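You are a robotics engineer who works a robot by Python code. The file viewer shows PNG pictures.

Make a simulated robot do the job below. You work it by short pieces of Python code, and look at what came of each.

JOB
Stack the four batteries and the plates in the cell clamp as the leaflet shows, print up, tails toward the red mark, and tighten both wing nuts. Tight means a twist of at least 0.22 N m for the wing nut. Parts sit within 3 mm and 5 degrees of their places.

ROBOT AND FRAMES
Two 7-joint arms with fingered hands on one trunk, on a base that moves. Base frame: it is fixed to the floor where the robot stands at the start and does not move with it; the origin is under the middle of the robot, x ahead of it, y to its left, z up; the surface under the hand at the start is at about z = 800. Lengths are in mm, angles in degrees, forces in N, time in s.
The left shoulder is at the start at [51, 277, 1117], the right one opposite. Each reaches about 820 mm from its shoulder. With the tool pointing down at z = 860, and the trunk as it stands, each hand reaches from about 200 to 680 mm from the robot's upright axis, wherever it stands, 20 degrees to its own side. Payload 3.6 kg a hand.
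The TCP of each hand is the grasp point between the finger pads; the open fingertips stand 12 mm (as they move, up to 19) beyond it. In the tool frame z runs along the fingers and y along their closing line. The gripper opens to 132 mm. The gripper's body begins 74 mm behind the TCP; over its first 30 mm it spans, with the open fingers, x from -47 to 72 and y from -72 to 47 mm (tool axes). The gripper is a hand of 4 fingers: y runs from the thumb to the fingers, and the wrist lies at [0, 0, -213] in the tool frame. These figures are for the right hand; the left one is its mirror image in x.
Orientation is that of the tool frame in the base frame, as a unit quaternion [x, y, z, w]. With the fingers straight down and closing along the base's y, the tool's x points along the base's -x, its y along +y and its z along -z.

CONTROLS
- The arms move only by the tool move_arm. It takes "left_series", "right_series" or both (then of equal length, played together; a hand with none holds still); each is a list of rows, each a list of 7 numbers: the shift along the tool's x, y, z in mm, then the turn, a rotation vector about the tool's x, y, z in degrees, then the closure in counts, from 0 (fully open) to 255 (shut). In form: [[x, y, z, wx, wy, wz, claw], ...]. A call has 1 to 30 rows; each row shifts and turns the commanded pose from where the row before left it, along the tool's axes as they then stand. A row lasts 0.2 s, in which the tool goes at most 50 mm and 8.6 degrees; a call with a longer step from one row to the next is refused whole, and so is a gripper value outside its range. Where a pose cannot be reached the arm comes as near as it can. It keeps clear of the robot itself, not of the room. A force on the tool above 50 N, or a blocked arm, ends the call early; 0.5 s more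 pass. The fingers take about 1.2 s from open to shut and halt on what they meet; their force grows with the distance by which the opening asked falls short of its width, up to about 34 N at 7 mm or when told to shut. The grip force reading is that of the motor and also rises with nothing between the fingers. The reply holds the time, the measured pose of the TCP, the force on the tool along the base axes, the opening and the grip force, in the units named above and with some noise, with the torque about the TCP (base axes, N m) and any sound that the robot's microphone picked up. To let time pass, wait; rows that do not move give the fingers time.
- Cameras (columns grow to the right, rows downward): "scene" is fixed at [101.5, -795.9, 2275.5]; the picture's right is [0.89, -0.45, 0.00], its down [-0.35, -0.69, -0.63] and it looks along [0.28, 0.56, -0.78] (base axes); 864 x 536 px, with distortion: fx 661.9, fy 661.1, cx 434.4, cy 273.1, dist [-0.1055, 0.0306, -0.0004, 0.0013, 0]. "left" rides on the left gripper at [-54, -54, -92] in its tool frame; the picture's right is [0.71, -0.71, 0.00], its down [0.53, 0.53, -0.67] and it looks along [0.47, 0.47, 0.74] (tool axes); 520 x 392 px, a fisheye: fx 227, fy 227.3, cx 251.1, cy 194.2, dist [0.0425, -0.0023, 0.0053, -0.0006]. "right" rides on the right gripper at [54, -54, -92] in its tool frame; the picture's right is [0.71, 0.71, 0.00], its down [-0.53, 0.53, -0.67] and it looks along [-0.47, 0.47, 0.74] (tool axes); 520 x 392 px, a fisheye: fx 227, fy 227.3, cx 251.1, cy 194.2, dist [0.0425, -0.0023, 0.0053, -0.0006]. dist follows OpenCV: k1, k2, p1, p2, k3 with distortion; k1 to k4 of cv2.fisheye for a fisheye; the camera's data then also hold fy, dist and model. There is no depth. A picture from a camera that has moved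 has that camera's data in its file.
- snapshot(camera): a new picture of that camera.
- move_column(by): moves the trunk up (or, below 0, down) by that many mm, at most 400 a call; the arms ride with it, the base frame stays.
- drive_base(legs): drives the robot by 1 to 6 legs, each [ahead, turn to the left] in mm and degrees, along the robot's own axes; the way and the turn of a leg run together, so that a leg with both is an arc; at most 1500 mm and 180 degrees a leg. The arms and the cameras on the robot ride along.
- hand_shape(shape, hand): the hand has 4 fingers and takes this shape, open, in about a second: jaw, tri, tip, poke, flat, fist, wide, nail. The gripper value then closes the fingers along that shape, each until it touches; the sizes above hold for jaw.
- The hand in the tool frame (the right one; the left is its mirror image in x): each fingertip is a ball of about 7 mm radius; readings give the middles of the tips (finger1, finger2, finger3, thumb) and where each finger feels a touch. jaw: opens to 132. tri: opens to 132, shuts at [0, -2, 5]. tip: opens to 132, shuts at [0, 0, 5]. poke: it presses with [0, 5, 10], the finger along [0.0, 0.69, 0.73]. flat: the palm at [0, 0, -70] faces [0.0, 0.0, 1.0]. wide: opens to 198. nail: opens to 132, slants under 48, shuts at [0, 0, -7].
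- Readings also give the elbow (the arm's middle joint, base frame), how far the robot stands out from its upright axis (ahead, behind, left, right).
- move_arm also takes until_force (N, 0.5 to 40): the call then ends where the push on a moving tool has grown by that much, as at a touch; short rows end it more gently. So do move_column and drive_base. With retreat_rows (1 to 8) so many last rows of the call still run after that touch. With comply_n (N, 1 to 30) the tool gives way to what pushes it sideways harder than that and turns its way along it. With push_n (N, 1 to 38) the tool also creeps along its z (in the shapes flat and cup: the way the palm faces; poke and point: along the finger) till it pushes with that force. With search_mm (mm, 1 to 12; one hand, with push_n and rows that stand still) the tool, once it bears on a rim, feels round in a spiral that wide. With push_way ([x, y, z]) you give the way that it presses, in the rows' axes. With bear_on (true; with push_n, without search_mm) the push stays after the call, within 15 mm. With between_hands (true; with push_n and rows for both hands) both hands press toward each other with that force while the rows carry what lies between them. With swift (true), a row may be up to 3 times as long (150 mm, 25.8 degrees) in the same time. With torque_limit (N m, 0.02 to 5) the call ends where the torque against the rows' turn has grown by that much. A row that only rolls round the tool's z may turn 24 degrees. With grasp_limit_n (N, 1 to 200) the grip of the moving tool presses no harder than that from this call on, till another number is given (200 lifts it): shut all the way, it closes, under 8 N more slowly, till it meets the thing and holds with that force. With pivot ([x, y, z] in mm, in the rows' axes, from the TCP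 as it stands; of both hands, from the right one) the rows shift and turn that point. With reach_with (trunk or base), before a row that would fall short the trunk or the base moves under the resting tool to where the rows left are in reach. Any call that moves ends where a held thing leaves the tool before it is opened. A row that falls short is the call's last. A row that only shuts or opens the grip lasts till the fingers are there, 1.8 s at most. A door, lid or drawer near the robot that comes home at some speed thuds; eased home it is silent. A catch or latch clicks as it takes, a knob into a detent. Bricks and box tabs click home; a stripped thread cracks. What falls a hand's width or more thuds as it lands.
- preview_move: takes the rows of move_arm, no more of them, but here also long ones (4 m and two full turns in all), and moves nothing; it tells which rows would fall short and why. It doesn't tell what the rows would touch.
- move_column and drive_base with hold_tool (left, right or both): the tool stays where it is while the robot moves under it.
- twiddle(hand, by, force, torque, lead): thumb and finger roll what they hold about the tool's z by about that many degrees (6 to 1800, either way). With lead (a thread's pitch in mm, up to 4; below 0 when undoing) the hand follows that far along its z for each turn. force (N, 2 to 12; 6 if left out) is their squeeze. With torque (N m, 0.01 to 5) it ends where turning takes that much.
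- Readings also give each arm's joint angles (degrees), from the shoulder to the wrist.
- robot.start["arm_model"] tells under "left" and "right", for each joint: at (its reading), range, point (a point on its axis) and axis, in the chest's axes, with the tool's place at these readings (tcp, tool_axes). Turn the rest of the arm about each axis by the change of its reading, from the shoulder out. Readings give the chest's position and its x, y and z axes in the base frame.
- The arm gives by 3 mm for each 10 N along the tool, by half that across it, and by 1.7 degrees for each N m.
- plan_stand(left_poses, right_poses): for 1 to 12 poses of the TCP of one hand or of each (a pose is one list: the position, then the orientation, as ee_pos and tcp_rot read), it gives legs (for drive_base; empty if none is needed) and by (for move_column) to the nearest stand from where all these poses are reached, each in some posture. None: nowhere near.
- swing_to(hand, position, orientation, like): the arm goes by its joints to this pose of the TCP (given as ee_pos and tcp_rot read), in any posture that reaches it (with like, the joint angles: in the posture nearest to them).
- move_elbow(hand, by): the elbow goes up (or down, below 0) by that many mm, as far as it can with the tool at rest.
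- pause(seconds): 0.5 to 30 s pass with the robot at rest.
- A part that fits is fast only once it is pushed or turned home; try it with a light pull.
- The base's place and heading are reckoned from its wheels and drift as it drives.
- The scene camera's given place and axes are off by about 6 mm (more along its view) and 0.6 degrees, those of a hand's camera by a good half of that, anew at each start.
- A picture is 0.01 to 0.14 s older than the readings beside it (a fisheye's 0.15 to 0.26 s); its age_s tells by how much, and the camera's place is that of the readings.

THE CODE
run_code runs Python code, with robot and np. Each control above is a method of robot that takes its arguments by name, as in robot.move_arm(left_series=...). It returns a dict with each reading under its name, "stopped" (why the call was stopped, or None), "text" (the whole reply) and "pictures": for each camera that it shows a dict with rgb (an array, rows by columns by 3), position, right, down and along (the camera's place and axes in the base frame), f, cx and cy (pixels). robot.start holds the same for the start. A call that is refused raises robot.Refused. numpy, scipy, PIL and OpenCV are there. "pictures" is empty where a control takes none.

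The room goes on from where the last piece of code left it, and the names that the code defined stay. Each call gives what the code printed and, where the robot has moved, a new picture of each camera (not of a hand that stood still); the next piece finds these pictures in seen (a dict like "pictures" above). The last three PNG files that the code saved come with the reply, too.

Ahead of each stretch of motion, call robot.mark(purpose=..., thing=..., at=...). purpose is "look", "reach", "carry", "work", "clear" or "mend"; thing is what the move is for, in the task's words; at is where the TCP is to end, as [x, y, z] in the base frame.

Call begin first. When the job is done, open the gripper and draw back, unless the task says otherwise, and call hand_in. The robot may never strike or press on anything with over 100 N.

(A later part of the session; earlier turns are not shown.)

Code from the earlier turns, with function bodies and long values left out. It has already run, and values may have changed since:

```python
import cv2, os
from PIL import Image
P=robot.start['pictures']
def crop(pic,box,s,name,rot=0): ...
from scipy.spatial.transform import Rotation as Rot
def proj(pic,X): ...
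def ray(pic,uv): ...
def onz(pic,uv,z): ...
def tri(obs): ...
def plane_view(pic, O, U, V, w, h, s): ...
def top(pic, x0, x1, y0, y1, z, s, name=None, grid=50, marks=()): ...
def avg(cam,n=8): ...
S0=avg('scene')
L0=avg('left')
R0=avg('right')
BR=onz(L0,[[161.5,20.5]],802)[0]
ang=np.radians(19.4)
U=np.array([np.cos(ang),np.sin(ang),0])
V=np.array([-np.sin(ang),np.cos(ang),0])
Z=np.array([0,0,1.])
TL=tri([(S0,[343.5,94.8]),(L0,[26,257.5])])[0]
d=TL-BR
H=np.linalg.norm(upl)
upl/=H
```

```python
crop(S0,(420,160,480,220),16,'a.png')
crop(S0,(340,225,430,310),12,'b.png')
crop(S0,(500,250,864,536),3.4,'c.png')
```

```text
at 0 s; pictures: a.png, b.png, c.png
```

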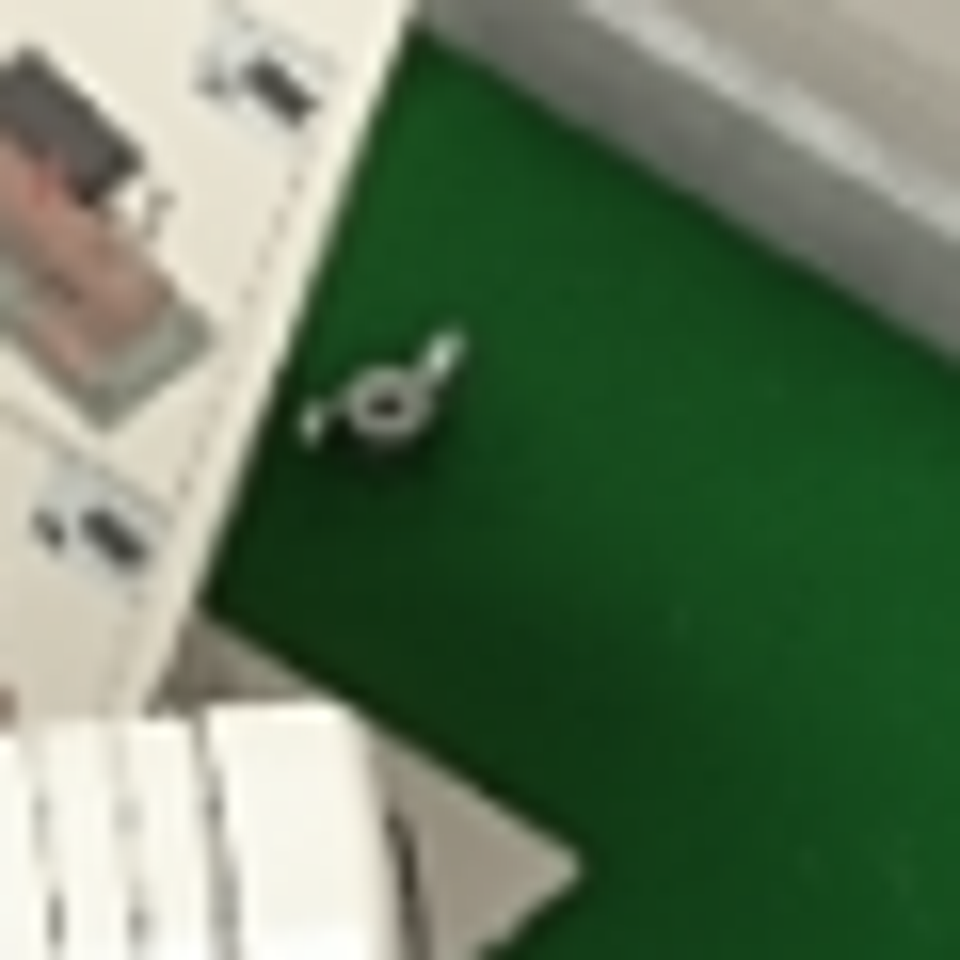

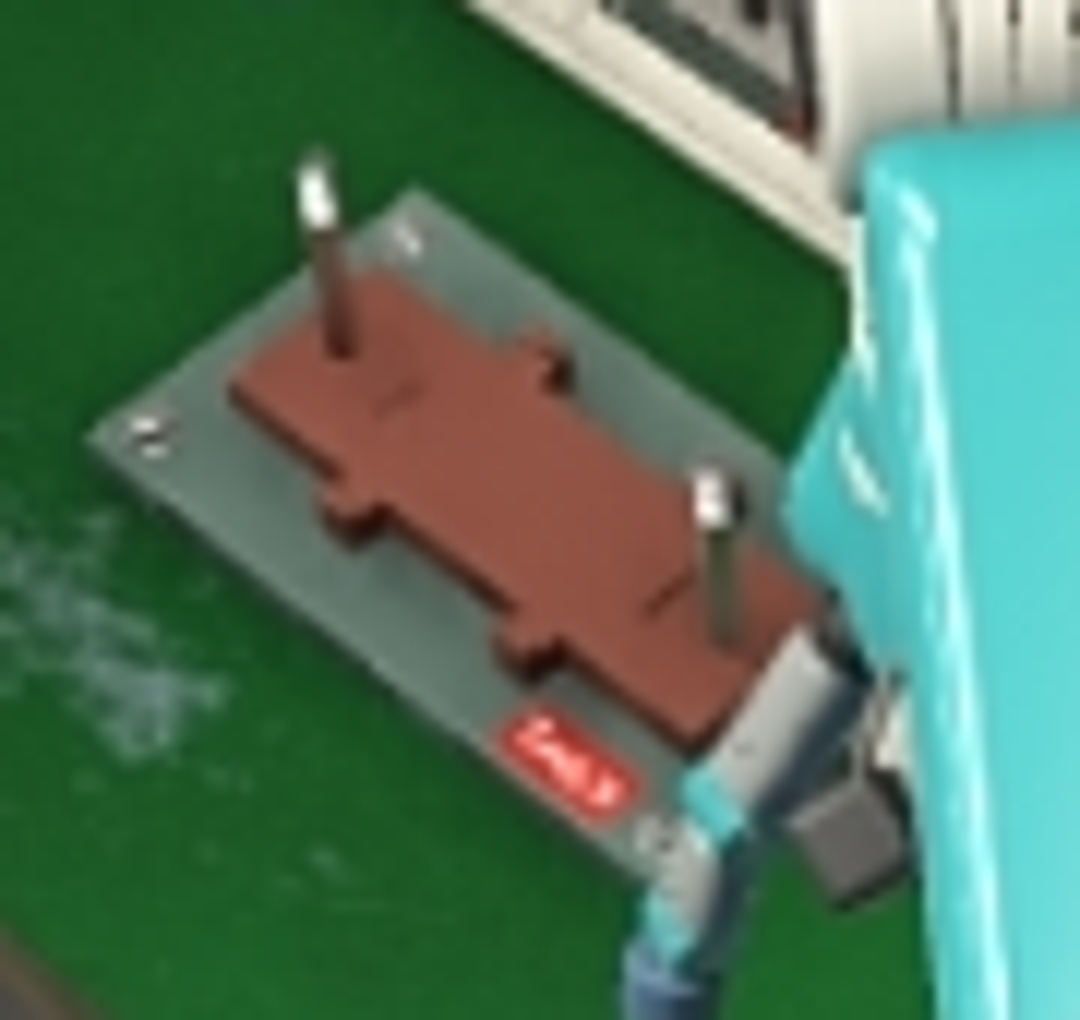

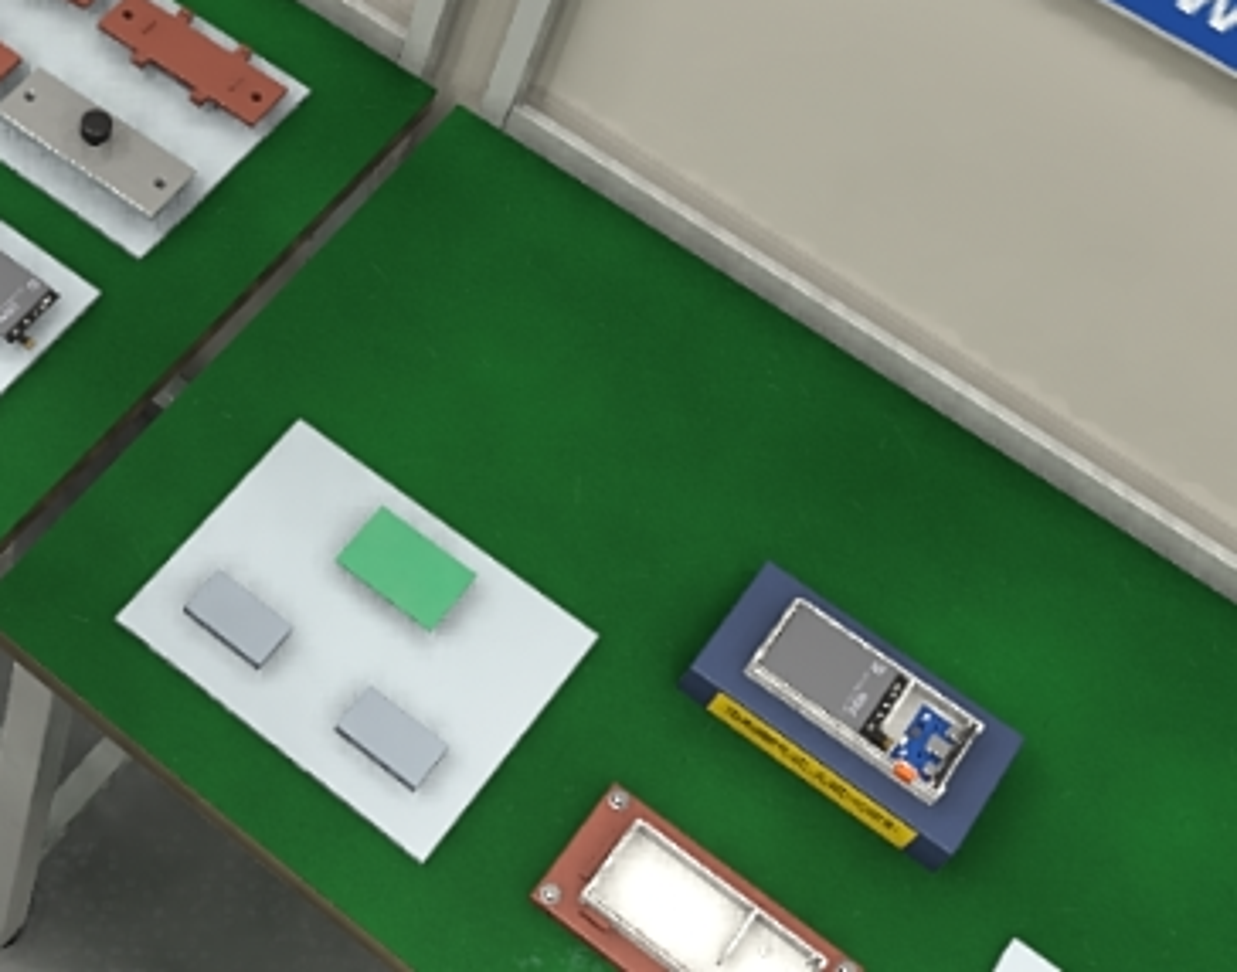

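```python
def uv(p): p=np.asarray(p);return np.array([p@U,p@V,p[2]]) if p.ndim==1 else np.c_[p@U,p@V,p[:,2]]
def W(u,v,z): return u*U+v*V+z*Z
def Rdown(yang):
    a=np.radians(yang);y=np.array([np.cos(a),np.sin(a),0]);z=-Z;return np.c_[np.cross(y,z),y,z]
def Q(R): return Rot.from_matrix(R).as_quat()
def pose(p,R): return [float(x) for x in list(p)+list(Q(R))]
Ru=Rdown(19.4)
bat=[(519,-93),(518,-231),(636,-92),(633,-234)]
pl=[(795,-19),(795,-209),(925,-13),(925,-213)]
ps=[pose(W(u,v,815),Ru) for u,v in bat+pl+[(575,157)]]+[pose(W(575,157,950),Ru)]
r=robot.plan_stand(right_poses=ps);print(r['text']); print({k:v for k,v in r.items() if k not in('text','pictures')})
r=robot.plan_stand(right_poses=ps[:4]+ps[8:]);print(r['text'])
r=robot.plan_stand(left_poses=[pose(W(965,269,815),Ru)]);print(r['text'])
r=robot.plan_stand(right_poses=[pose(W(965,269,815),Ru)]);print(r['text'])
crop(S0,(130,250,420,536),3.5,'a.png')
crop(L0,(290,0,520,230),4.5,'b.png')
```

```text
legs: [[0.0, 26.6], [335.4, 0.0], [0.0, 33.4]]
by: 200.0
{'stopped': None, 'legs': [[0.0, 26.6], [335.4, 0.0], [0.0, 33.4]], 'by': 200.0}
legs: [[0.0, 45.0], [318.2, 0.0], [0.0, -45.0]]
by: 0.0
legs: [[0.0, 14.0], [309.2, 0.0], [0.0, -29.0]]
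by: 0.0
legs: [[0.0, 59.0], [437.3, 0.0], [0.0, 1.0]]
by: 0.0
at 0 s; pictures: scene, a.png, b.png
```

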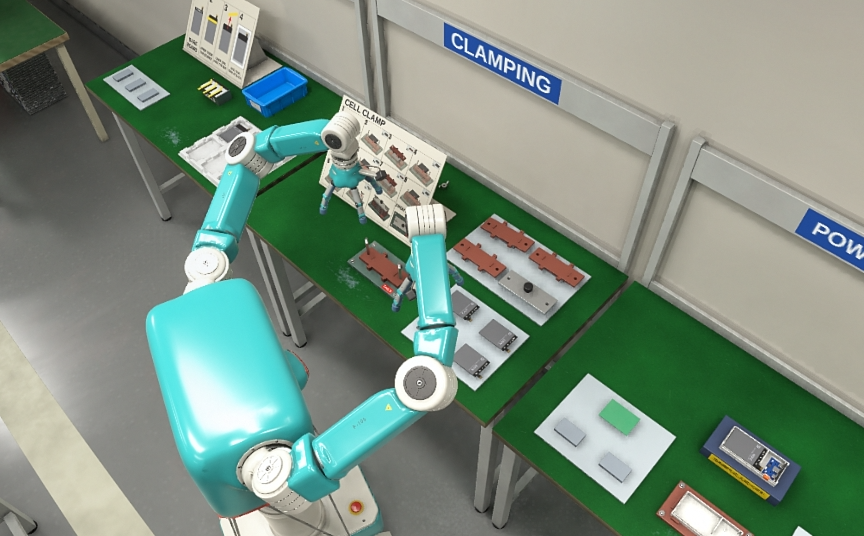

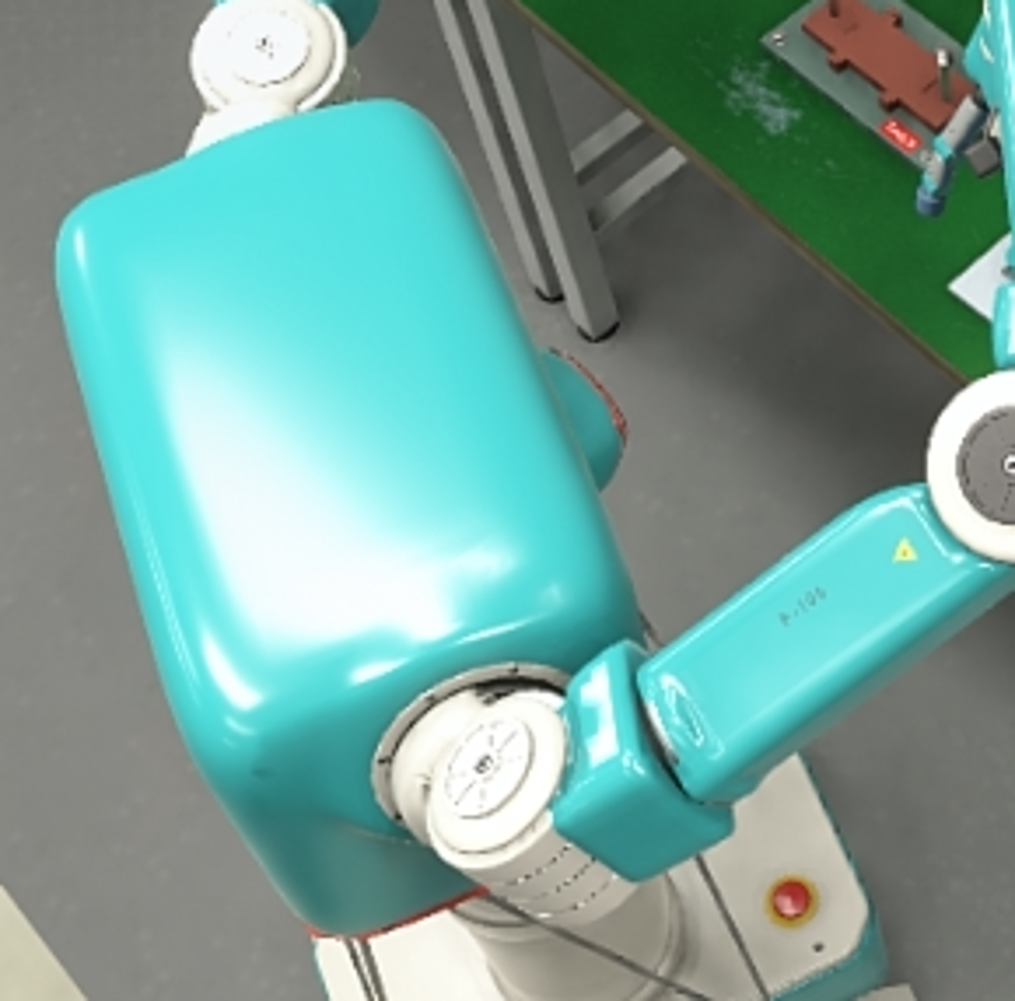

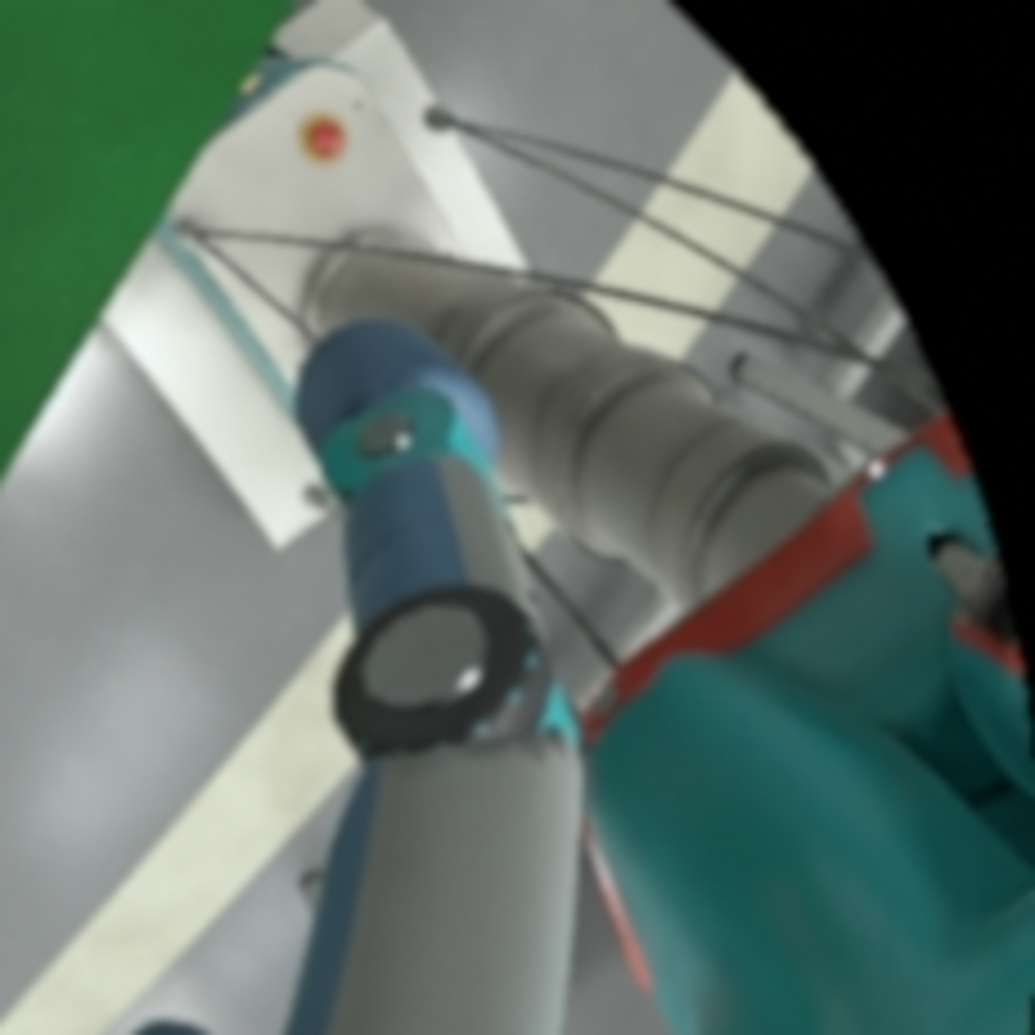

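```python
def virt(pic,target,fov,n=900,up=Z,name=None):
    p=np.asarray(pic['position']);a=np.asarray(target,float)-p;a/=np.linalg.norm(a)
    r=np.cross(a,up);r/=np.linalg.norm(r);d=np.cross(a,r);w=2*np.tan(np.radians(fov/2))
    im=plane_view(pic,p+(a-r*w/2-d*w/2)*1000,r,d,w*1000,w*1000,n/(w*1000))
    if name: Image.fromarray(im).save(name)
    return im
def side(pic,x,y0,y1,z0,z1,s,name):
    im=plane_view(pic,[x,y0,z1],[0,1,0],[0,0,-1],y1-y0,z1-z0,s).copy()
    for z in range(z0,z1,50):
        r=int((z1-z)*s);cv2.putText(im,str(z),(2,r+4),0,0.4,(255,255,0),1)
        for y in range(y0,y1,50): cv2.drawMarker(im,(int((y-y0)*s),r),(255,255,0),cv2.MARKER_CROSS,5,1)
    for y in range(y0,y1,100): cv2.putText(im,str(y),(int((y-y0)*s)-10,12),0,0.4,(255,255,0),1)
    Image.fromarray(im).save(name)
side(L0,120,-400,400,300,1300,1,'a.png')
side(R0,120,-400,400,300,1300,1,'b.png')
print('estop',tri([(S0,[356,507]),(L0,[361.5,30.5])]))
for z in (800,850,900,950,1000,1050,1100): print(z,onz(S0,[[308,372]],z).round(),onz(S0,[[222,517]],z).round())
```

```text
estop (array([191.81705832, -49.18971223, 248.78965395]), [array([-4.4, -0.3]), array([-0.7, -3.3])])
800 [[203. 123. 800.]] [[-106. -146.  800.]]
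850 [[200.  92. 850.]] [[ -99. -168.  850.]]
900 [[196.  61. 900.]] [[ -92. -190.  900.]]
950 [[193.  30. 950.]] [[ -85. -212.  950.]]
1000 [[ 189.   -1. 1000.]] [[ -78. -234. 1000.]]
1050 [[ 186.  -32. 1050.]] [[ -71. -256. 1050.]]
1100 [[ 182.  -64. 1100.]] [[ -64. -278. 1100.]]
at 0 s; pictures: a.png, b.png
```

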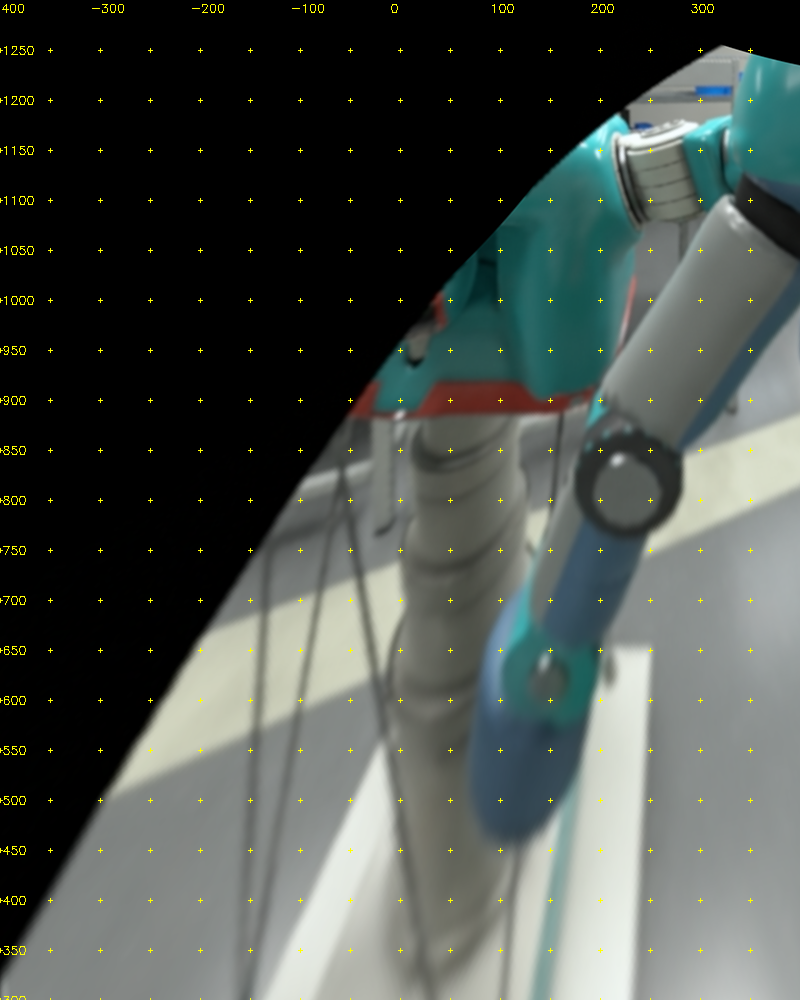

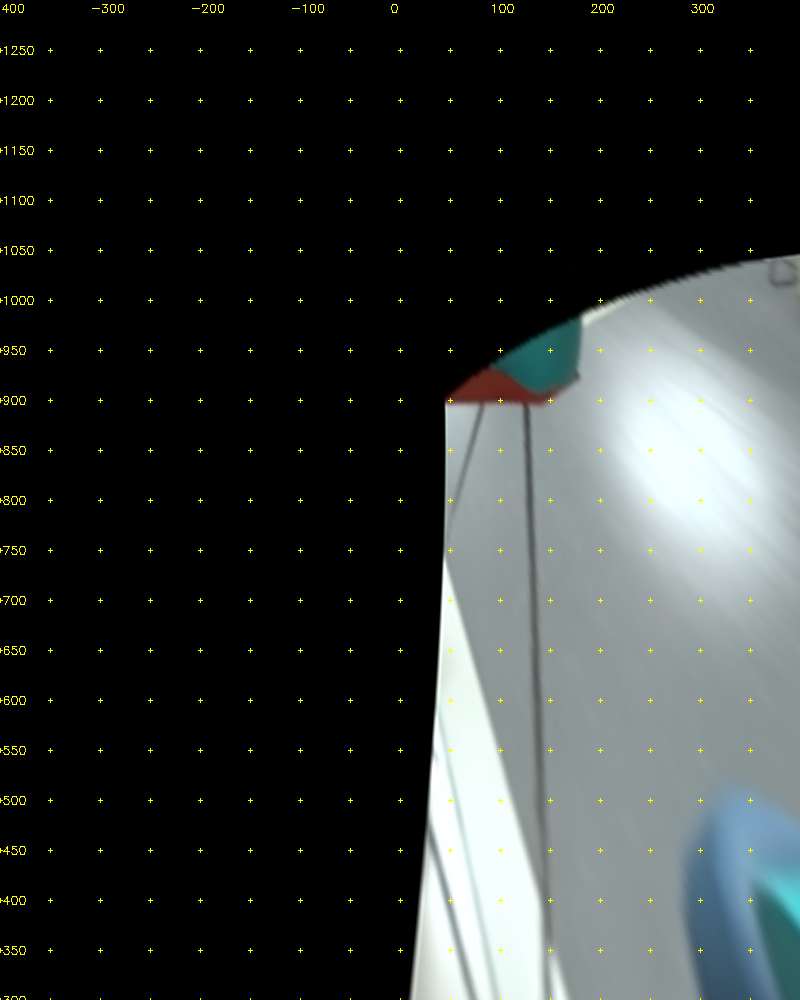

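```python
def gridcrop(pic,box,s,name,marks=(),step=10):
    im=Image.fromarray(pic['rgb']).crop(box);im=np.array(im.resize((int(im.width*s),int(im.height*s)),Image.BICUBIC))
    for x in range(int(np.ceil(box[0]/step)*step),box[2],step):
        c=int((x-box[0]+.5)*s)
        cv2.putText(im,str(x),(c-10,10),0,0.35,(255,255,0),1)
        for y in range(int(np.ceil(box[1]/step)*step),box[3],step):
            cv2.circle(im,(c,int((y-box[1]+.5)*s)),1,(255,255,0),-1)
    for y in range(int(np.ceil(box[1]/step)*step),box[3],step): cv2.putText(im,str(y),(0,int((y-box[1]+.5)*s)+4),0,0.35,(255,255,0),1)
    for m in marks:
        cv2.drawMarker(im,(int((m[0]-box[0]+.5)*s),int((m[1]-box[1]+.5)*s)),(255,0,255),cv2.MARKER_CROSS,11,1)
    Image.fromarray(im).save(name)
st=robot.start
def TR(r,h): return np.array(r[h+'_ee_pos']),Rot.from_quat(r[h+'_tcp_rot']).as_matrix()
def tipsW(r,h):
    p,R=TR(r,h);return p+np.array(r[h+'_fingertips'])@R.T
mk=proj(S0,np.r_[tipsW(st,'left'),tipsW(st,'right')]);print(mk)
gridcrop(S0,(310,170,610,400),4.5,'a.png',mk)
gridcrop(R0,(70,40,410,280),4,'b.png',proj(R0,tipsW(st,'right')))
gridcrop(L0,(90,0,420,280),4,'c.png',proj(L0,tipsW(st,'left')))
```

```text
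[[372.60804969 195.69000119]
 [334.80921483 186.87829776]
 [317.80147928 214.67077061]
 [356.779849   224.29921263]
 [389.71711992 311.57779624]
 [406.38511021 275.21293959]
 [451.62142882 287.16352931]
 [436.85735704 325.15392574]]
at 0 s; pictures: a.png, b.png, c.png
```

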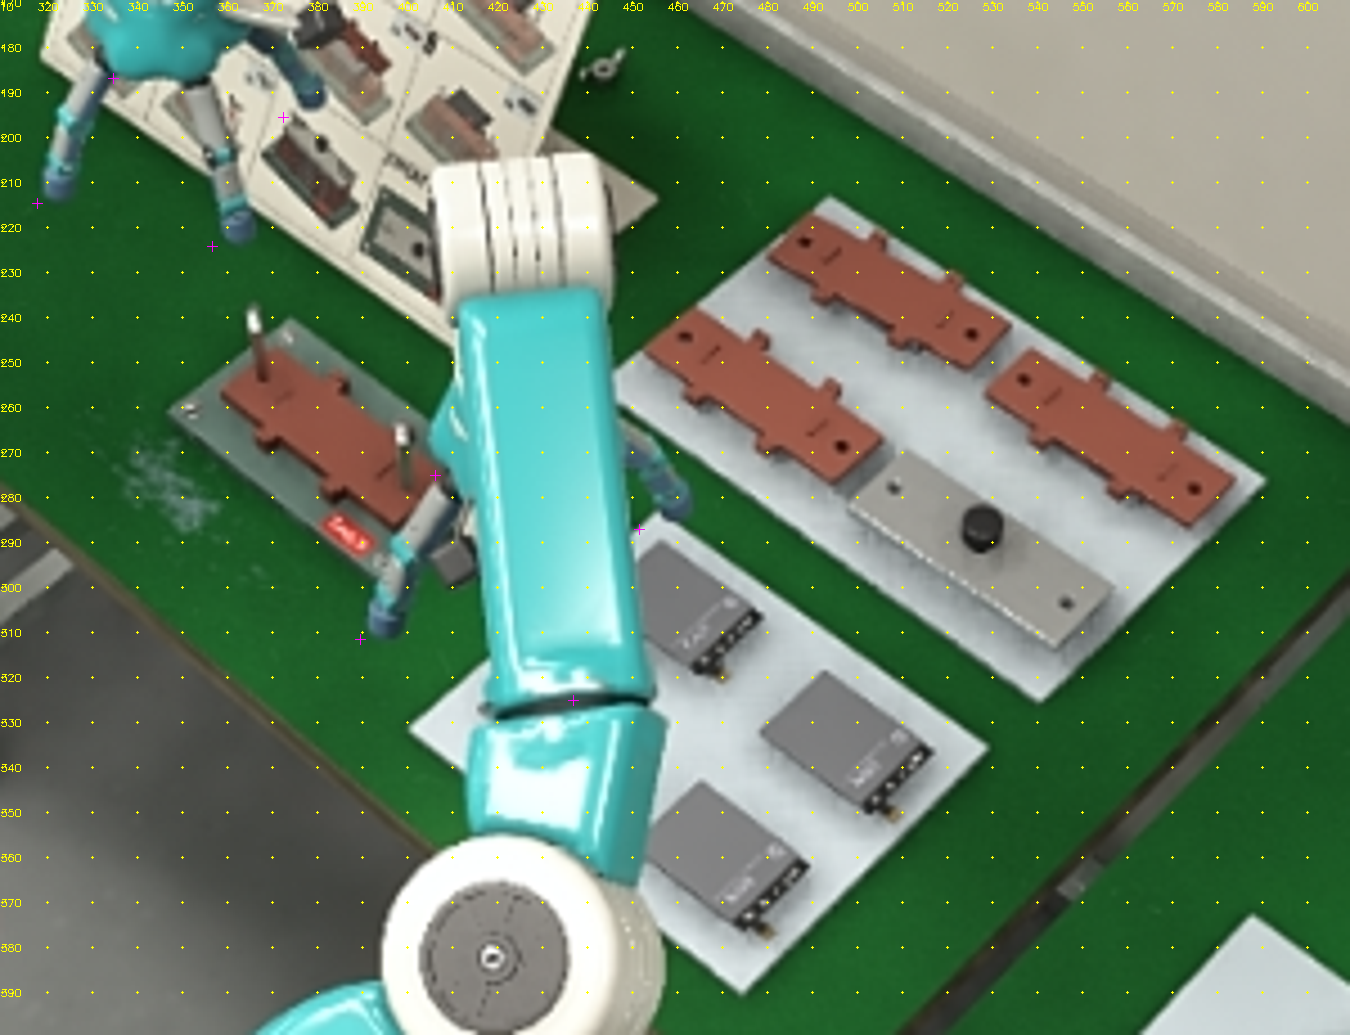

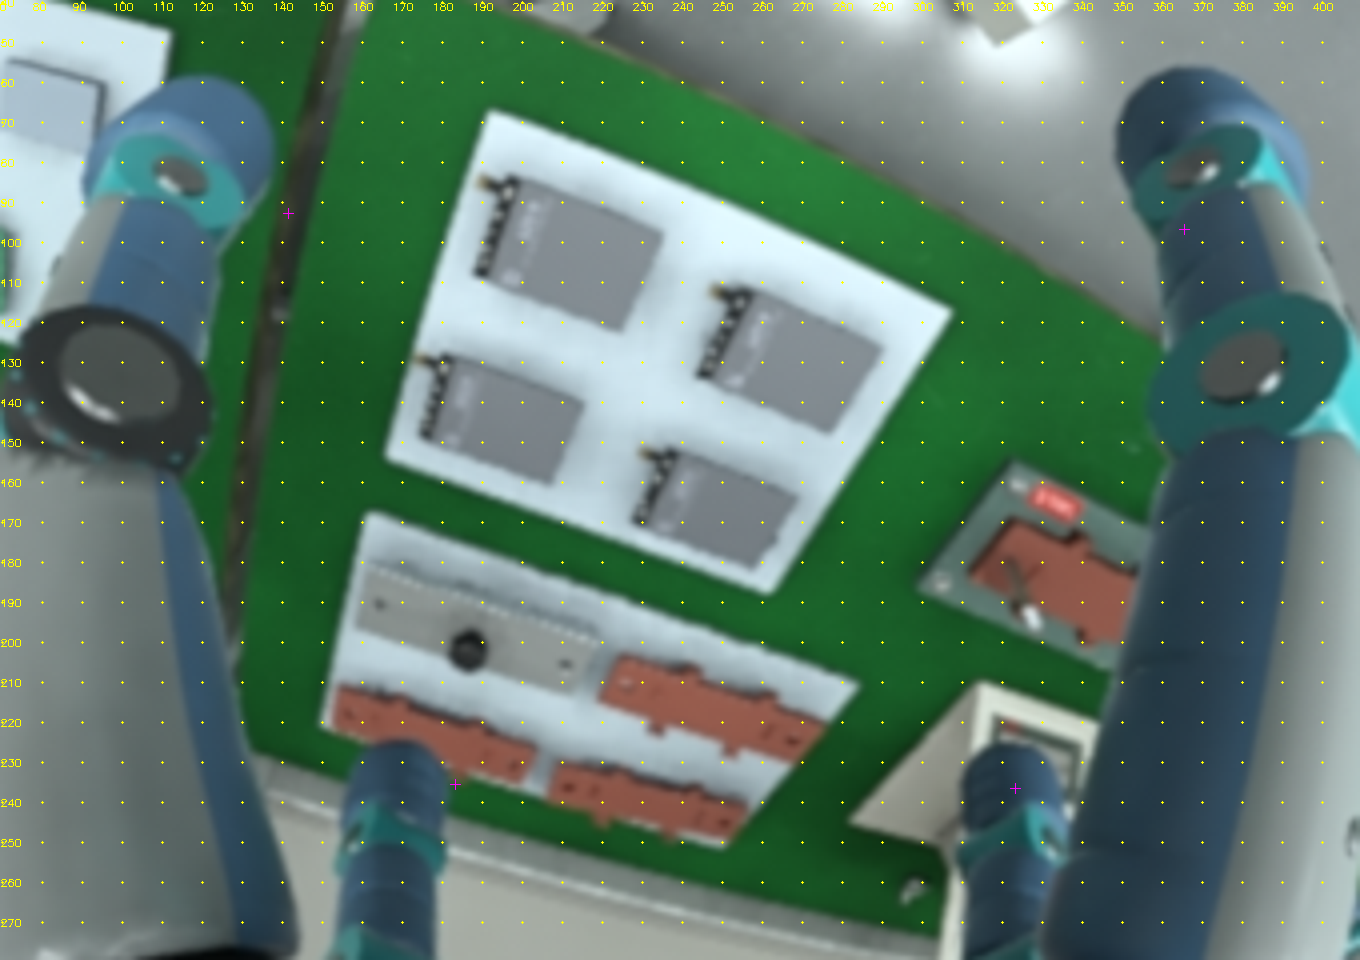

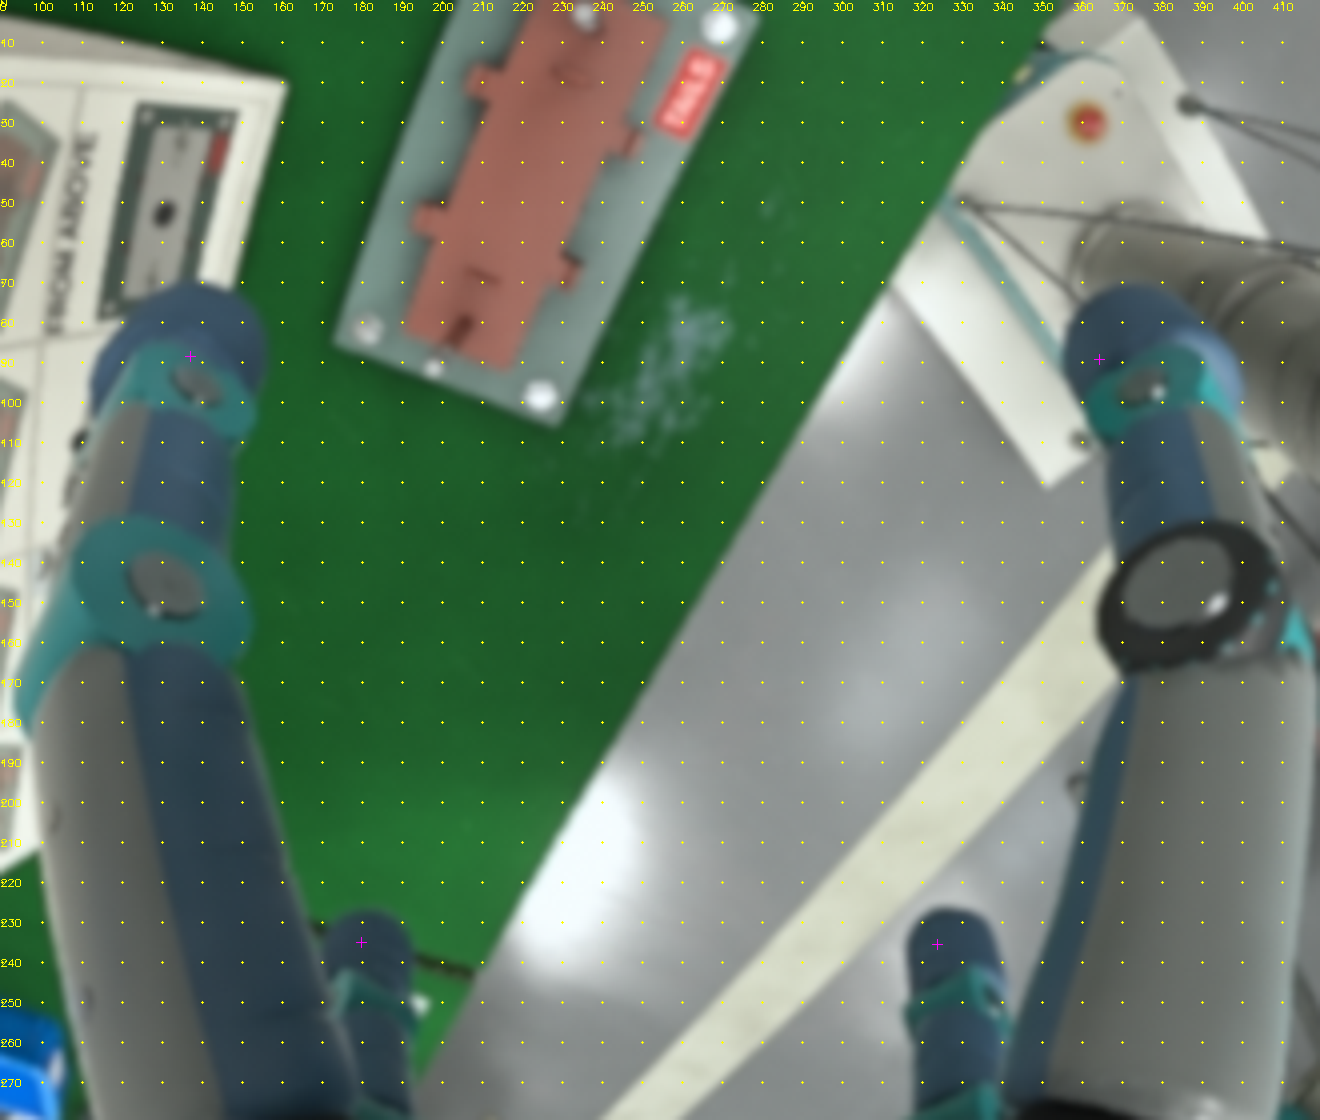

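```python
from scipy.optimize import least_squares
def corr(pic,c):
    # c: rotvec(deg) and shift(mm) in camera axes
    M=np.array([pic['right'],pic['down'],pic['along']]).T
    u_,_,vt=np.linalg.svd(M);M=u_@vt
    M2=M@Rot.from_rotvec(np.radians(c[:3])).as_matrix()
    q=dict(pic);q['position']=np.asarray(pic['position'])+M@c[3:6];q['right'],q['down'],q['along']=M2.T
    return q
PIC={'S0':(S0,'scene'),'R0':(R0,'right'),'L0':(L0,'left')}
OBS={
'bA':{'S0':(400.3,331.3),'R0':(307.5,117)},'bB':{'S0':(474.3,390.3),'R0':(191.7,66.5)},'bC':{'S0':(529.2,335.5),'R0':(165.3,154)},
'pB':{'S0':(540.3,325.5),'R0':(161.3,167)},'pC':{'S0':(591,276.2),'R0':(149.5,221.5)},'pD':{'S0':(493.7,212.7),'R0':(250,251.5)},
'lfoot':{'S0':(455.7,213.8),'R0':(281.5,245)},'lBR':{'R0':(314,209.7),'L0':(161.3,20.3)},'lTL':{'S0':(343.5,94.8),'L0':(26,257.5)},
'cNR':{'R0':(322.5,154),'L0':(279.5,3)},'cFL':{'S0':(374,240),'L0':(172.5,85.3)},'cNL':{'S0':(346.3,261),'L0':(229,106.5)},
'sNR':{'R0':(324.3,160.3),'L0':(269.5,6),'S0':(394.5,294.5)},'sNL':{'S0':(352,260.5),'L0':(224.5,98.8)},'sFL':{'S0':(373.7,244.5),'L0':(181.3,81.5)},
'tails':{'S0':(386.7,288),'R0':(333.3,164.5),'L0':(262,23)},
'boltR':{'S0':(398.8,264.5),'R0':(327.5,194),'L0':(235.5,3.5)},'boltL':{'S0':(365.7,238.5),'L0':(197.7,91.5)},
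'nut':{'S0':(443.7,185),'R0':(298,262)},
'tL':{'S0':(508,278),'R0':(211,205.5)},'tR':{'S0':(546.5,303.5),'R0':(164.3,190.7)},'knob':{'S0':(527.7,285.5),'R0':(186.5,202.5)},
'p1L':{'S0':(461.7,244.2),'R0':(267.3,224.5)},'p1R':{'S0':(496.5,268.7),'R0':(225.7,209.7)},
'p2L':{'S0':(488.3,223.2),'R0':(247,243)},'p2R':{'S0':(525.3,243.7),'R0':(211.5,236.3)},
'p3L':{'S0':(536.8,253.8),'R0':(191.5,229.5)},'p3R':{'S0':(574.8,278),'R0':(157,218)},
'b2FL':{'S0':(492.8,318.5),'R0':(207.3,160.8)},'b2NL':{'S0':(478.3,332),'R0':(216,140)},'b1FL':{'S0':(465.5,342.8),'R0':(225,122.3)},'b3FL':{'S0':(456.5,289.3),'R0':(258.5,182)},
'estop':{'S0':(356,507),'L0':(361.5,30.5)}}
def nomtips(r,h):
    p,R=TR(r,h);s=-1 if h=='left' else 1
    return p+np.array([[72.5*s,0,5],[0,72.5,5],[-72.5*s,0,5],[0,-72.5,5]])@R.T
tl=nomtips(st,'left');trr=nomtips(st,'right')
KN=[('S0',tl[0],(378.7,190.3)),('S0',tl[2],(322.5,210.5)),('S0',tl[3],(362.3,220)),('S0',trr[0],(395.3,307.3)),('S0',trr[2],(459.7,281.3))]
for x,o in zip(trr,[(368,75.5),(322,236),(169,235),(118.5,77.5)]): KN.append(('R0',x,o))
print(proj(R0,trr),proj(L0,tl))
for x,o in zip(tl,[(137,89),(181,237),(326,237),(374,90)]): KN.append(('L0',x,o))
FLAT=['bA','bB','bC','pB','pC','pD']
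def BA(verbose=True):
    names=list(OBS);cams=['scene','right','left']
    X0=np.array([tri([(PIC[k][0],np.array(o)) for k,o in OBS[n].items()])[0] for n in names])
    def res(x):
        C=dict(zip(cams,x[:18].reshape(3,6)));zt=x[18];X=x[19:].reshape(-1,3)
        pc={k:corr(p,C[c]) for k,(p,c) in PIC.items()}
        r=[]
        for n,Xn in zip(names,X):
            for k,o in OBS[n].items(): r+=list((proj(pc[k],Xn)[0]-o)/0.5)
            if n in FLAT: r.append((Xn[2]-zt)/0.3)
        for k,Xk,o in KN: r+=list((proj(pc[k],Xk)[0]-o)/(0.7 if k[0]=='S' else 1.5))
        r+=list(C['scene']/[.5,.5,.5,6,6,10])+list(C['right']/[.3,.3,.3,4,4,6])+list(C['left']/[.3,.3,.3,4,4,6])+[(zt-801)/5]
        return np.array(r)
    s=least_squares(res,np.r_[np.zeros(18),800,X0.ravel()],loss='soft_l1')
    x=s.x;C=dict(zip(cams,x[:18].reshape(3,6)));X=dict(zip(names,x[19:].reshape(-1,3)))
    if verbose:
        print(s.cost,x[18]);[print(c,C[c].round(2)) for c in C]
        pc={k:corr(p,C[c]) for k,(p,c) in PIC.items()}
        for n in names: print(n,uv(X[n]).round(1),[(proj(pc[k],X[n])[0]-o).round(1).tolist() for k,o in OBS[n].items()])
        print([(proj(pc[k],Xk)[0]-o).round(1).tolist() for k,Xk,o in KN])
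    return C,X
np.set_printoptions(suppress=True,linewidth=160)
CAL,PT=BA()
```

```text
[[366.233899    95.25843327]
 [323.21529006 236.69845235]
 [182.2983563  236.5345694 ]
 [141.75959843  93.94538173]] [[137.85270528  89.12605722]
 [179.8997867  234.62299706]
 [322.68686642 234.81995383]
 [365.46549435  89.59209694]]
31.190809346163125 800.8976599487245
scene [-0.38 -0.66  0.44  2.1   1.6   9.86]
right [-0.02  0.15 -0.03  4.97  2.9  12.82]
left [ 0.13 -0.33  0.11 -1.07 -1.25  3.36]
bA [462.6 -28.4 800.9] [[-0.1, -0.2], [-0.1, -0.1]]
bB [ 465.9 -288.8  800.9] [[0.1, -0.3], [-0.0, -0.2]]
bC [ 686.8 -286.2  800.9] [[0.1, -0.2], [0.1, -0.3]]
pB [ 730.9 -287.9  800.9] [[-0.1, 0.0], [-0.1, 0.0]]
pC [ 962.9 -288.   800.9] [[-0.0, -0.4], [-0.1, -0.5]]
pD [962.7  73.3 800.9] [[0.1, -0.2], [0.1, -0.4]]
lfoot [872.8 148.8 809.8] [[0.1, 0.0], [0.1, 0.0]]
lBR [691.1 153.7 800.1] [[0.3, -0.2], [-0.1, -0.1]]
lTL [ 825.5  568.6 1064.7] [[-0.3, 0.1], [-0.2, -0.1]]
cNR [524.3  55.7 803.8] [[-0.3, 0.1], [0.1, 0.2]]
cFL [635.1 258.5 801.7] [[0.0, 0.0], [0.0, 0.0]]
cNL [523.3 256.1 804.9] [[-0.2, -0.1], [-0.0, -0.1]]
sNR [535.8  67.9 806.2] [[-0.6, -0.1], [0.1, 0.3], [0.1, -0.5]]
sNL [536.5 246.1 803.7] [[-0.1, -0.0], [-0.0, -0.1]]
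sFL [621.3 245.2 803.4] [[-0.1, -0.0], [-0.0, -0.0]]
tails [534.4  97.9 807.1] [[0.0, 0.1], [0.1, 0.1], [-0.0, -0.0]]
boltR [578.9  90.  876.3] [[-0.1, 0.3], [-0.1, 0.3], [0.0, 0.1]]
boltL [579.5 224.3 880.7] [[-0.2, -0.0], [-0.0, -0.1]]
nut [932.1 255.7 819.2] [[-0.2, -0.0], [-0.2, -0.0]]
tL [ 783.4 -130.1  821. ] [[-0.0, -0.2], [-0.1, -0.2]]
tR [ 787.2 -262.3  820.9] [[0.0, -0.2], [-0.0, -0.2]]
knob [ 787.3 -195.2  837.7] [[0.0, 0.6], [0.1, 0.5]]
p1L [786.5  45.9 822. ] [[0.1, 0.1], [0.1, 0.1]]
p1R [788.9 -84.5 815.1] [[0.1, 0.6], [0.2, 0.5]]
p2L [911.2  49.6 808. ] [[0.5, 0.7], [3.3, 0.5]]
p2R [916.1 -84.8 819.3] [[-0.1, -0.2], [-0.1, -0.1]]
p3L [ 877.4 -154.2  850.8] [[0.2, 2.8], [0.3, 1.2]]
p3R [ 913.7 -264.4  816.7] [[-0.0, -0.2], [-0.1, -0.2]]
b2FL [ 656.7 -184.5  810.7] [[0.1, -0.2], [0.0, -0.2]]
b2NL [ 597.6 -184.7  809.2] [[-0.1, 0.2], [-0.0, 0.2]]
b1FL [ 549.6 -182.5  809.1] [[-0.2, 0.2], [-0.1, 0.2]]
b3FL [665.1 -45.  806.6] [[-0.0, -0.3], [-0.1, -0.3]]
estop [ 150.5 -102.3  225.5] [[-0.2, -0.0], [-0.0, -0.3]]
[[-0.4, 0.5], [1.2, -0.2], [0.4, -0.5], [0.9, 0.0], [-0.9, 0.5], [0.2, 0.1], [-0.4, 0.1], [0.1, 0.4], [0.3, -0.3], [0.4, 0.1], [0.3, 0.8], [0.9, 0.7], [-1.7, -0.5]]
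at 0 s; pictures: none, as the robot has not moved
```

```python
AM=st['arm_model']
def fk(h,q,full=False):
    m=AM[h];R=np.eye(3);t=np.zeros(3);pts=[];axs=[]
    for i in range(7):
        a=np.array(m['axis'][i]);a=a/np.linalg.norm(a);p=np.array(m['point'][i])
        pts.append(R@p+t);axs.append(R@a)
        Ri=Rot.from_rotvec(a*np.radians(q[i]-m['at'][i])).as_matrix()
        t=R@(p-Ri@p)+t;R=R@Ri
    tcp=R@np.array(m['tcp'])+t;Rt=R@np.array(m['tool_axes']).T
    return (tcp,Rt,np.array(pts),np.array(axs)) if full else (tcp,Rt)
CH0=np.array(st['chest position']);CA0=np.array(st['chest axes']).T
def chest(u0,v0,hd,by):
    Rz=Rot.from_euler('z',hd,degrees=True).as_matrix()
    return W(u0,v0,0)+Rz@np.array([10,0,1097+by]),Rz@CA0
for h in AM:
    p,R=fk(h,st[h+'_joint angles']);print(CH0+CA0@p,st[h+'_ee_pos'])
def ik(h,ch,p,R,q0,reg=0.02,qref=None,it=60):
    c,A=ch;pl_=A.T@(p-c);Rl=A.T@R;rg=np.array(AM[h]['range']);q=np.array(q0,float)
    lo=rg[:,0]+2;hi=rg[:,1]-2;q=np.clip(q,lo,hi)
    for i in range(it):
        t,Rt,pts,axs=fk(h,q,True)
        e=np.r_[pl_-t,200*Rot.from_matrix(Rl@Rt.T).as_rotvec()]
        if np.linalg.norm(e)<0.05:break
        J=np.r_[np.cross(axs,t-pts).T,200*axs.T]
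        act=np.ones(7,bool)
        for k in range(3):
            Ja=J*act;dq=np.degrees(Ja.T@np.linalg.solve(Ja@Ja.T+100*np.eye(6),e))
            bad=((q<=lo+1e-6)&(dq<0))|((q>=hi-1e-6)&(dq>0))
            if not bad.any():break
            act&=~bad
        dq*=min(1,15/max(1e-9,abs(dq).max()));q=np.clip(q+dq,lo,hi)
    t,Rt,pts,axs=fk(h,q,True)
    return q,np.linalg.norm(pl_-t),np.degrees(Rot.from_matrix(Rl@Rt.T).magnitude()),c+pts@A.T
T={'b0':(520,-88,806),'b1':(520,-225,806),'b2':(632,-88,806),'b3':(630,-225,806),'p1':(787,-20,818),'top':(786,-196,818),'p2':(914,-18,818),'p3':(914,-198,818),'p3up':(914,-198,860),'cl':(579,157,815),'clup':(579,157,900),'bl':(579,224,880)}
def trystand(u0,v0,hd,by,R=Ru):
    ch=chest(u0,v0,hd,by);print('stand',u0,v0,hd,by,'rod u',round(u0+max(95*np.cos(np.radians(hd-19.4))+s*160*np.sin(np.radians(hd-19.4)) for s in(1,-1))))
    for k,t in T.items():
        q,e,er,pts=ik('right',ch,W(*t),R,[60,40,-50,80,90,-80,0])
        print('  ',k,q.round(),round(e,1),round(er,1),uv(pts[3]).round())
trystand(300,165,19.4,50)
trystand(260,170,39.4,120)
```

```text
[ 426.20066142  334.46487606 1120.74729911] [428.3, 333.9, 1119.5]
[ 449.74709179  -46.16992208 1173.52706047] [450.9, -46.0, 1171.4]
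stand 300 165 19.4 50 rod u 395
   b0 [  12.   46.  -35.  142.   49. -113.   65.] 12.7 3.1 [ 403. -325.  924.]
   b1 [ 11.  95. -45. 142.  62. -63.  59.] 0.0 0.0 [ 370. -428. 1160.]
   b2 [ 44.  61. -59. 127.  64. -88.  72.] 0.0 0.0 [ 517. -353. 1043.]
   b3 [ 31.  82. -50. 123.  72. -73.  49.] 0.0 0.0 [ 431. -414. 1111.]
   p1 [ 61.  40. -62.  90.  70. -88.  58.] 0.0 0.0 [ 609. -248. 1049.]
   top [ 52.  61. -55.  90.  75. -83.  37.] 0.0 0.0 [ 542. -345. 1073.]
   p2 [ 75.  21. -62.  37.  73. -82.  29.] 0.0 0.0 [ 651. -129. 1078.]
   p3 [ 69.  38. -58.  38.  76. -82.  11.] 0.0 0.0 [ 630. -226. 1079.]
   p3up [ 71.  42. -58.  44.  77. -86.  14.] 0.0 0.0 [ 629. -240. 1099.]
   cl [  59.   16.  -71.  113.   59. -101.  101.] 0.0 0.0 [ 609. -128.  986.]
   clup [  70.   17.  -65.  118.   73. -106.  108.] 0.0 0.0 [ 640. -117. 1044.]
   bl [  71.    6.  -68.  104.   68. -104.  106.] 0.0 0.0 [ 630.  -55. 1036.]
stand 260 170 39.4 120 rod u 404
   b0 [ -30.   13.   -1.  142.   14. -110.   24.] 2.0 0.3 [ 263. -197.  949.]
   b1 [-14. 103. -54. 136.  34. -36.  86.] 0.0 0.0 [ 493. -375. 1265.]
   b2 [ 18.  78. -54. 129.  55. -68.  78.] 0.0 0.0 [ 553. -339. 1140.]
   b3 [  1.  98. -49. 121.  65. -43.  59.] 0.0 0.0 [ 511. -372. 1238.]
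   p1 [ 41.  62. -56.  98.  68. -76.  62.] 0.0 0.0 [ 632. -252. 1109.]
   top [ 24.  81. -48.  94.  79. -64.  39.] 0.0 0.0 [ 569. -334. 1164.]
   p2 [ 54.  48. -56.  58.  73. -76.  37.] 0.0 0.0 [ 677. -164. 1109.]
   p3 [ 44.  62. -50.  52.  81. -72.  16.] 0.0 0.0 [ 643. -245. 1123.]
   p3up [ 45.  66. -49.  59.  82. -76.  19.] 0.0 0.0 [ 640. -260. 1145.]
   cl [ 42.  34. -68. 119.  49. -95. 105.] 0.0 0.0 [ 632. -128. 1021.]
   clup [  52.   36.  -64.  128.   62. -102.  113.] 0.0 0.0 [ 666. -115. 1066.]
   bl [  55.   25.  -67.  114.   59. -101.  112.] 0.0 0.0 [ 661.  -51. 1055.]
at 0 s; pictures: none, as the robot has not moved
```

```python
S0c,R0c,L0c=corr(S0,CAL['scene']),corr(R0,CAL['right']),corr(L0,CAL['left'])
for z in (0,50,100,150,200): print(z,onz(L0c,[[331,50.5],[387,26],[360,110],[351.5,121.5],[375,4]],z).round()[:,:2].tolist())
print('edge',uv(onz(S0c,[[310,277.5],[405,357],[486,425]],800)).round(),uv(onz(L0c,[[300,90],[240,192]],800)).round())
print('legs',uv(onz(S0c,[[300,346],[482,512],[286,335]],0)).round())
gridcrop(R0,(270,0,500,130),5,'a.png')
gridcrop(L0,(310,0,520,220),5,'b.png')
gridcrop(S0,(200,440,400,536),6,'c.png')
```

```text
0 [[121.0, 76.0], [41.0, -259.0], [-266.0, 138.0], [-295.0, 220.0], [173.0, -268.0]]
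50 [[136.0, 85.0], [60.0, -237.0], [-235.0, 144.0], [-263.0, 223.0], [185.0, -245.0]]
100 [[151.0, 94.0], [78.0, -214.0], [-204.0, 150.0], [-230.0, 225.0], [198.0, -222.0]]
150 [[165.0, 102.0], [96.0, -192.0], [-173.0, 156.0], [-198.0, 228.0], [211.0, -200.0]]
200 [[180.0, 111.0], [114.0, -170.0], [-142.0, 162.0], [-166.0, 231.0], [224.0, -177.0]]
edge [[ 414.  289.  800.]
 [ 415.  -94.  800.]
 [ 414. -372.  800.]] [[421. 172. 800.]
 [419. 443. 800.]]
legs [[ 473.  628.    0.]
 [ 473. -355.    0.]
 [ 467.  712.    0.]]
at 0 s; pictures: a.png, b.png, c.png
```

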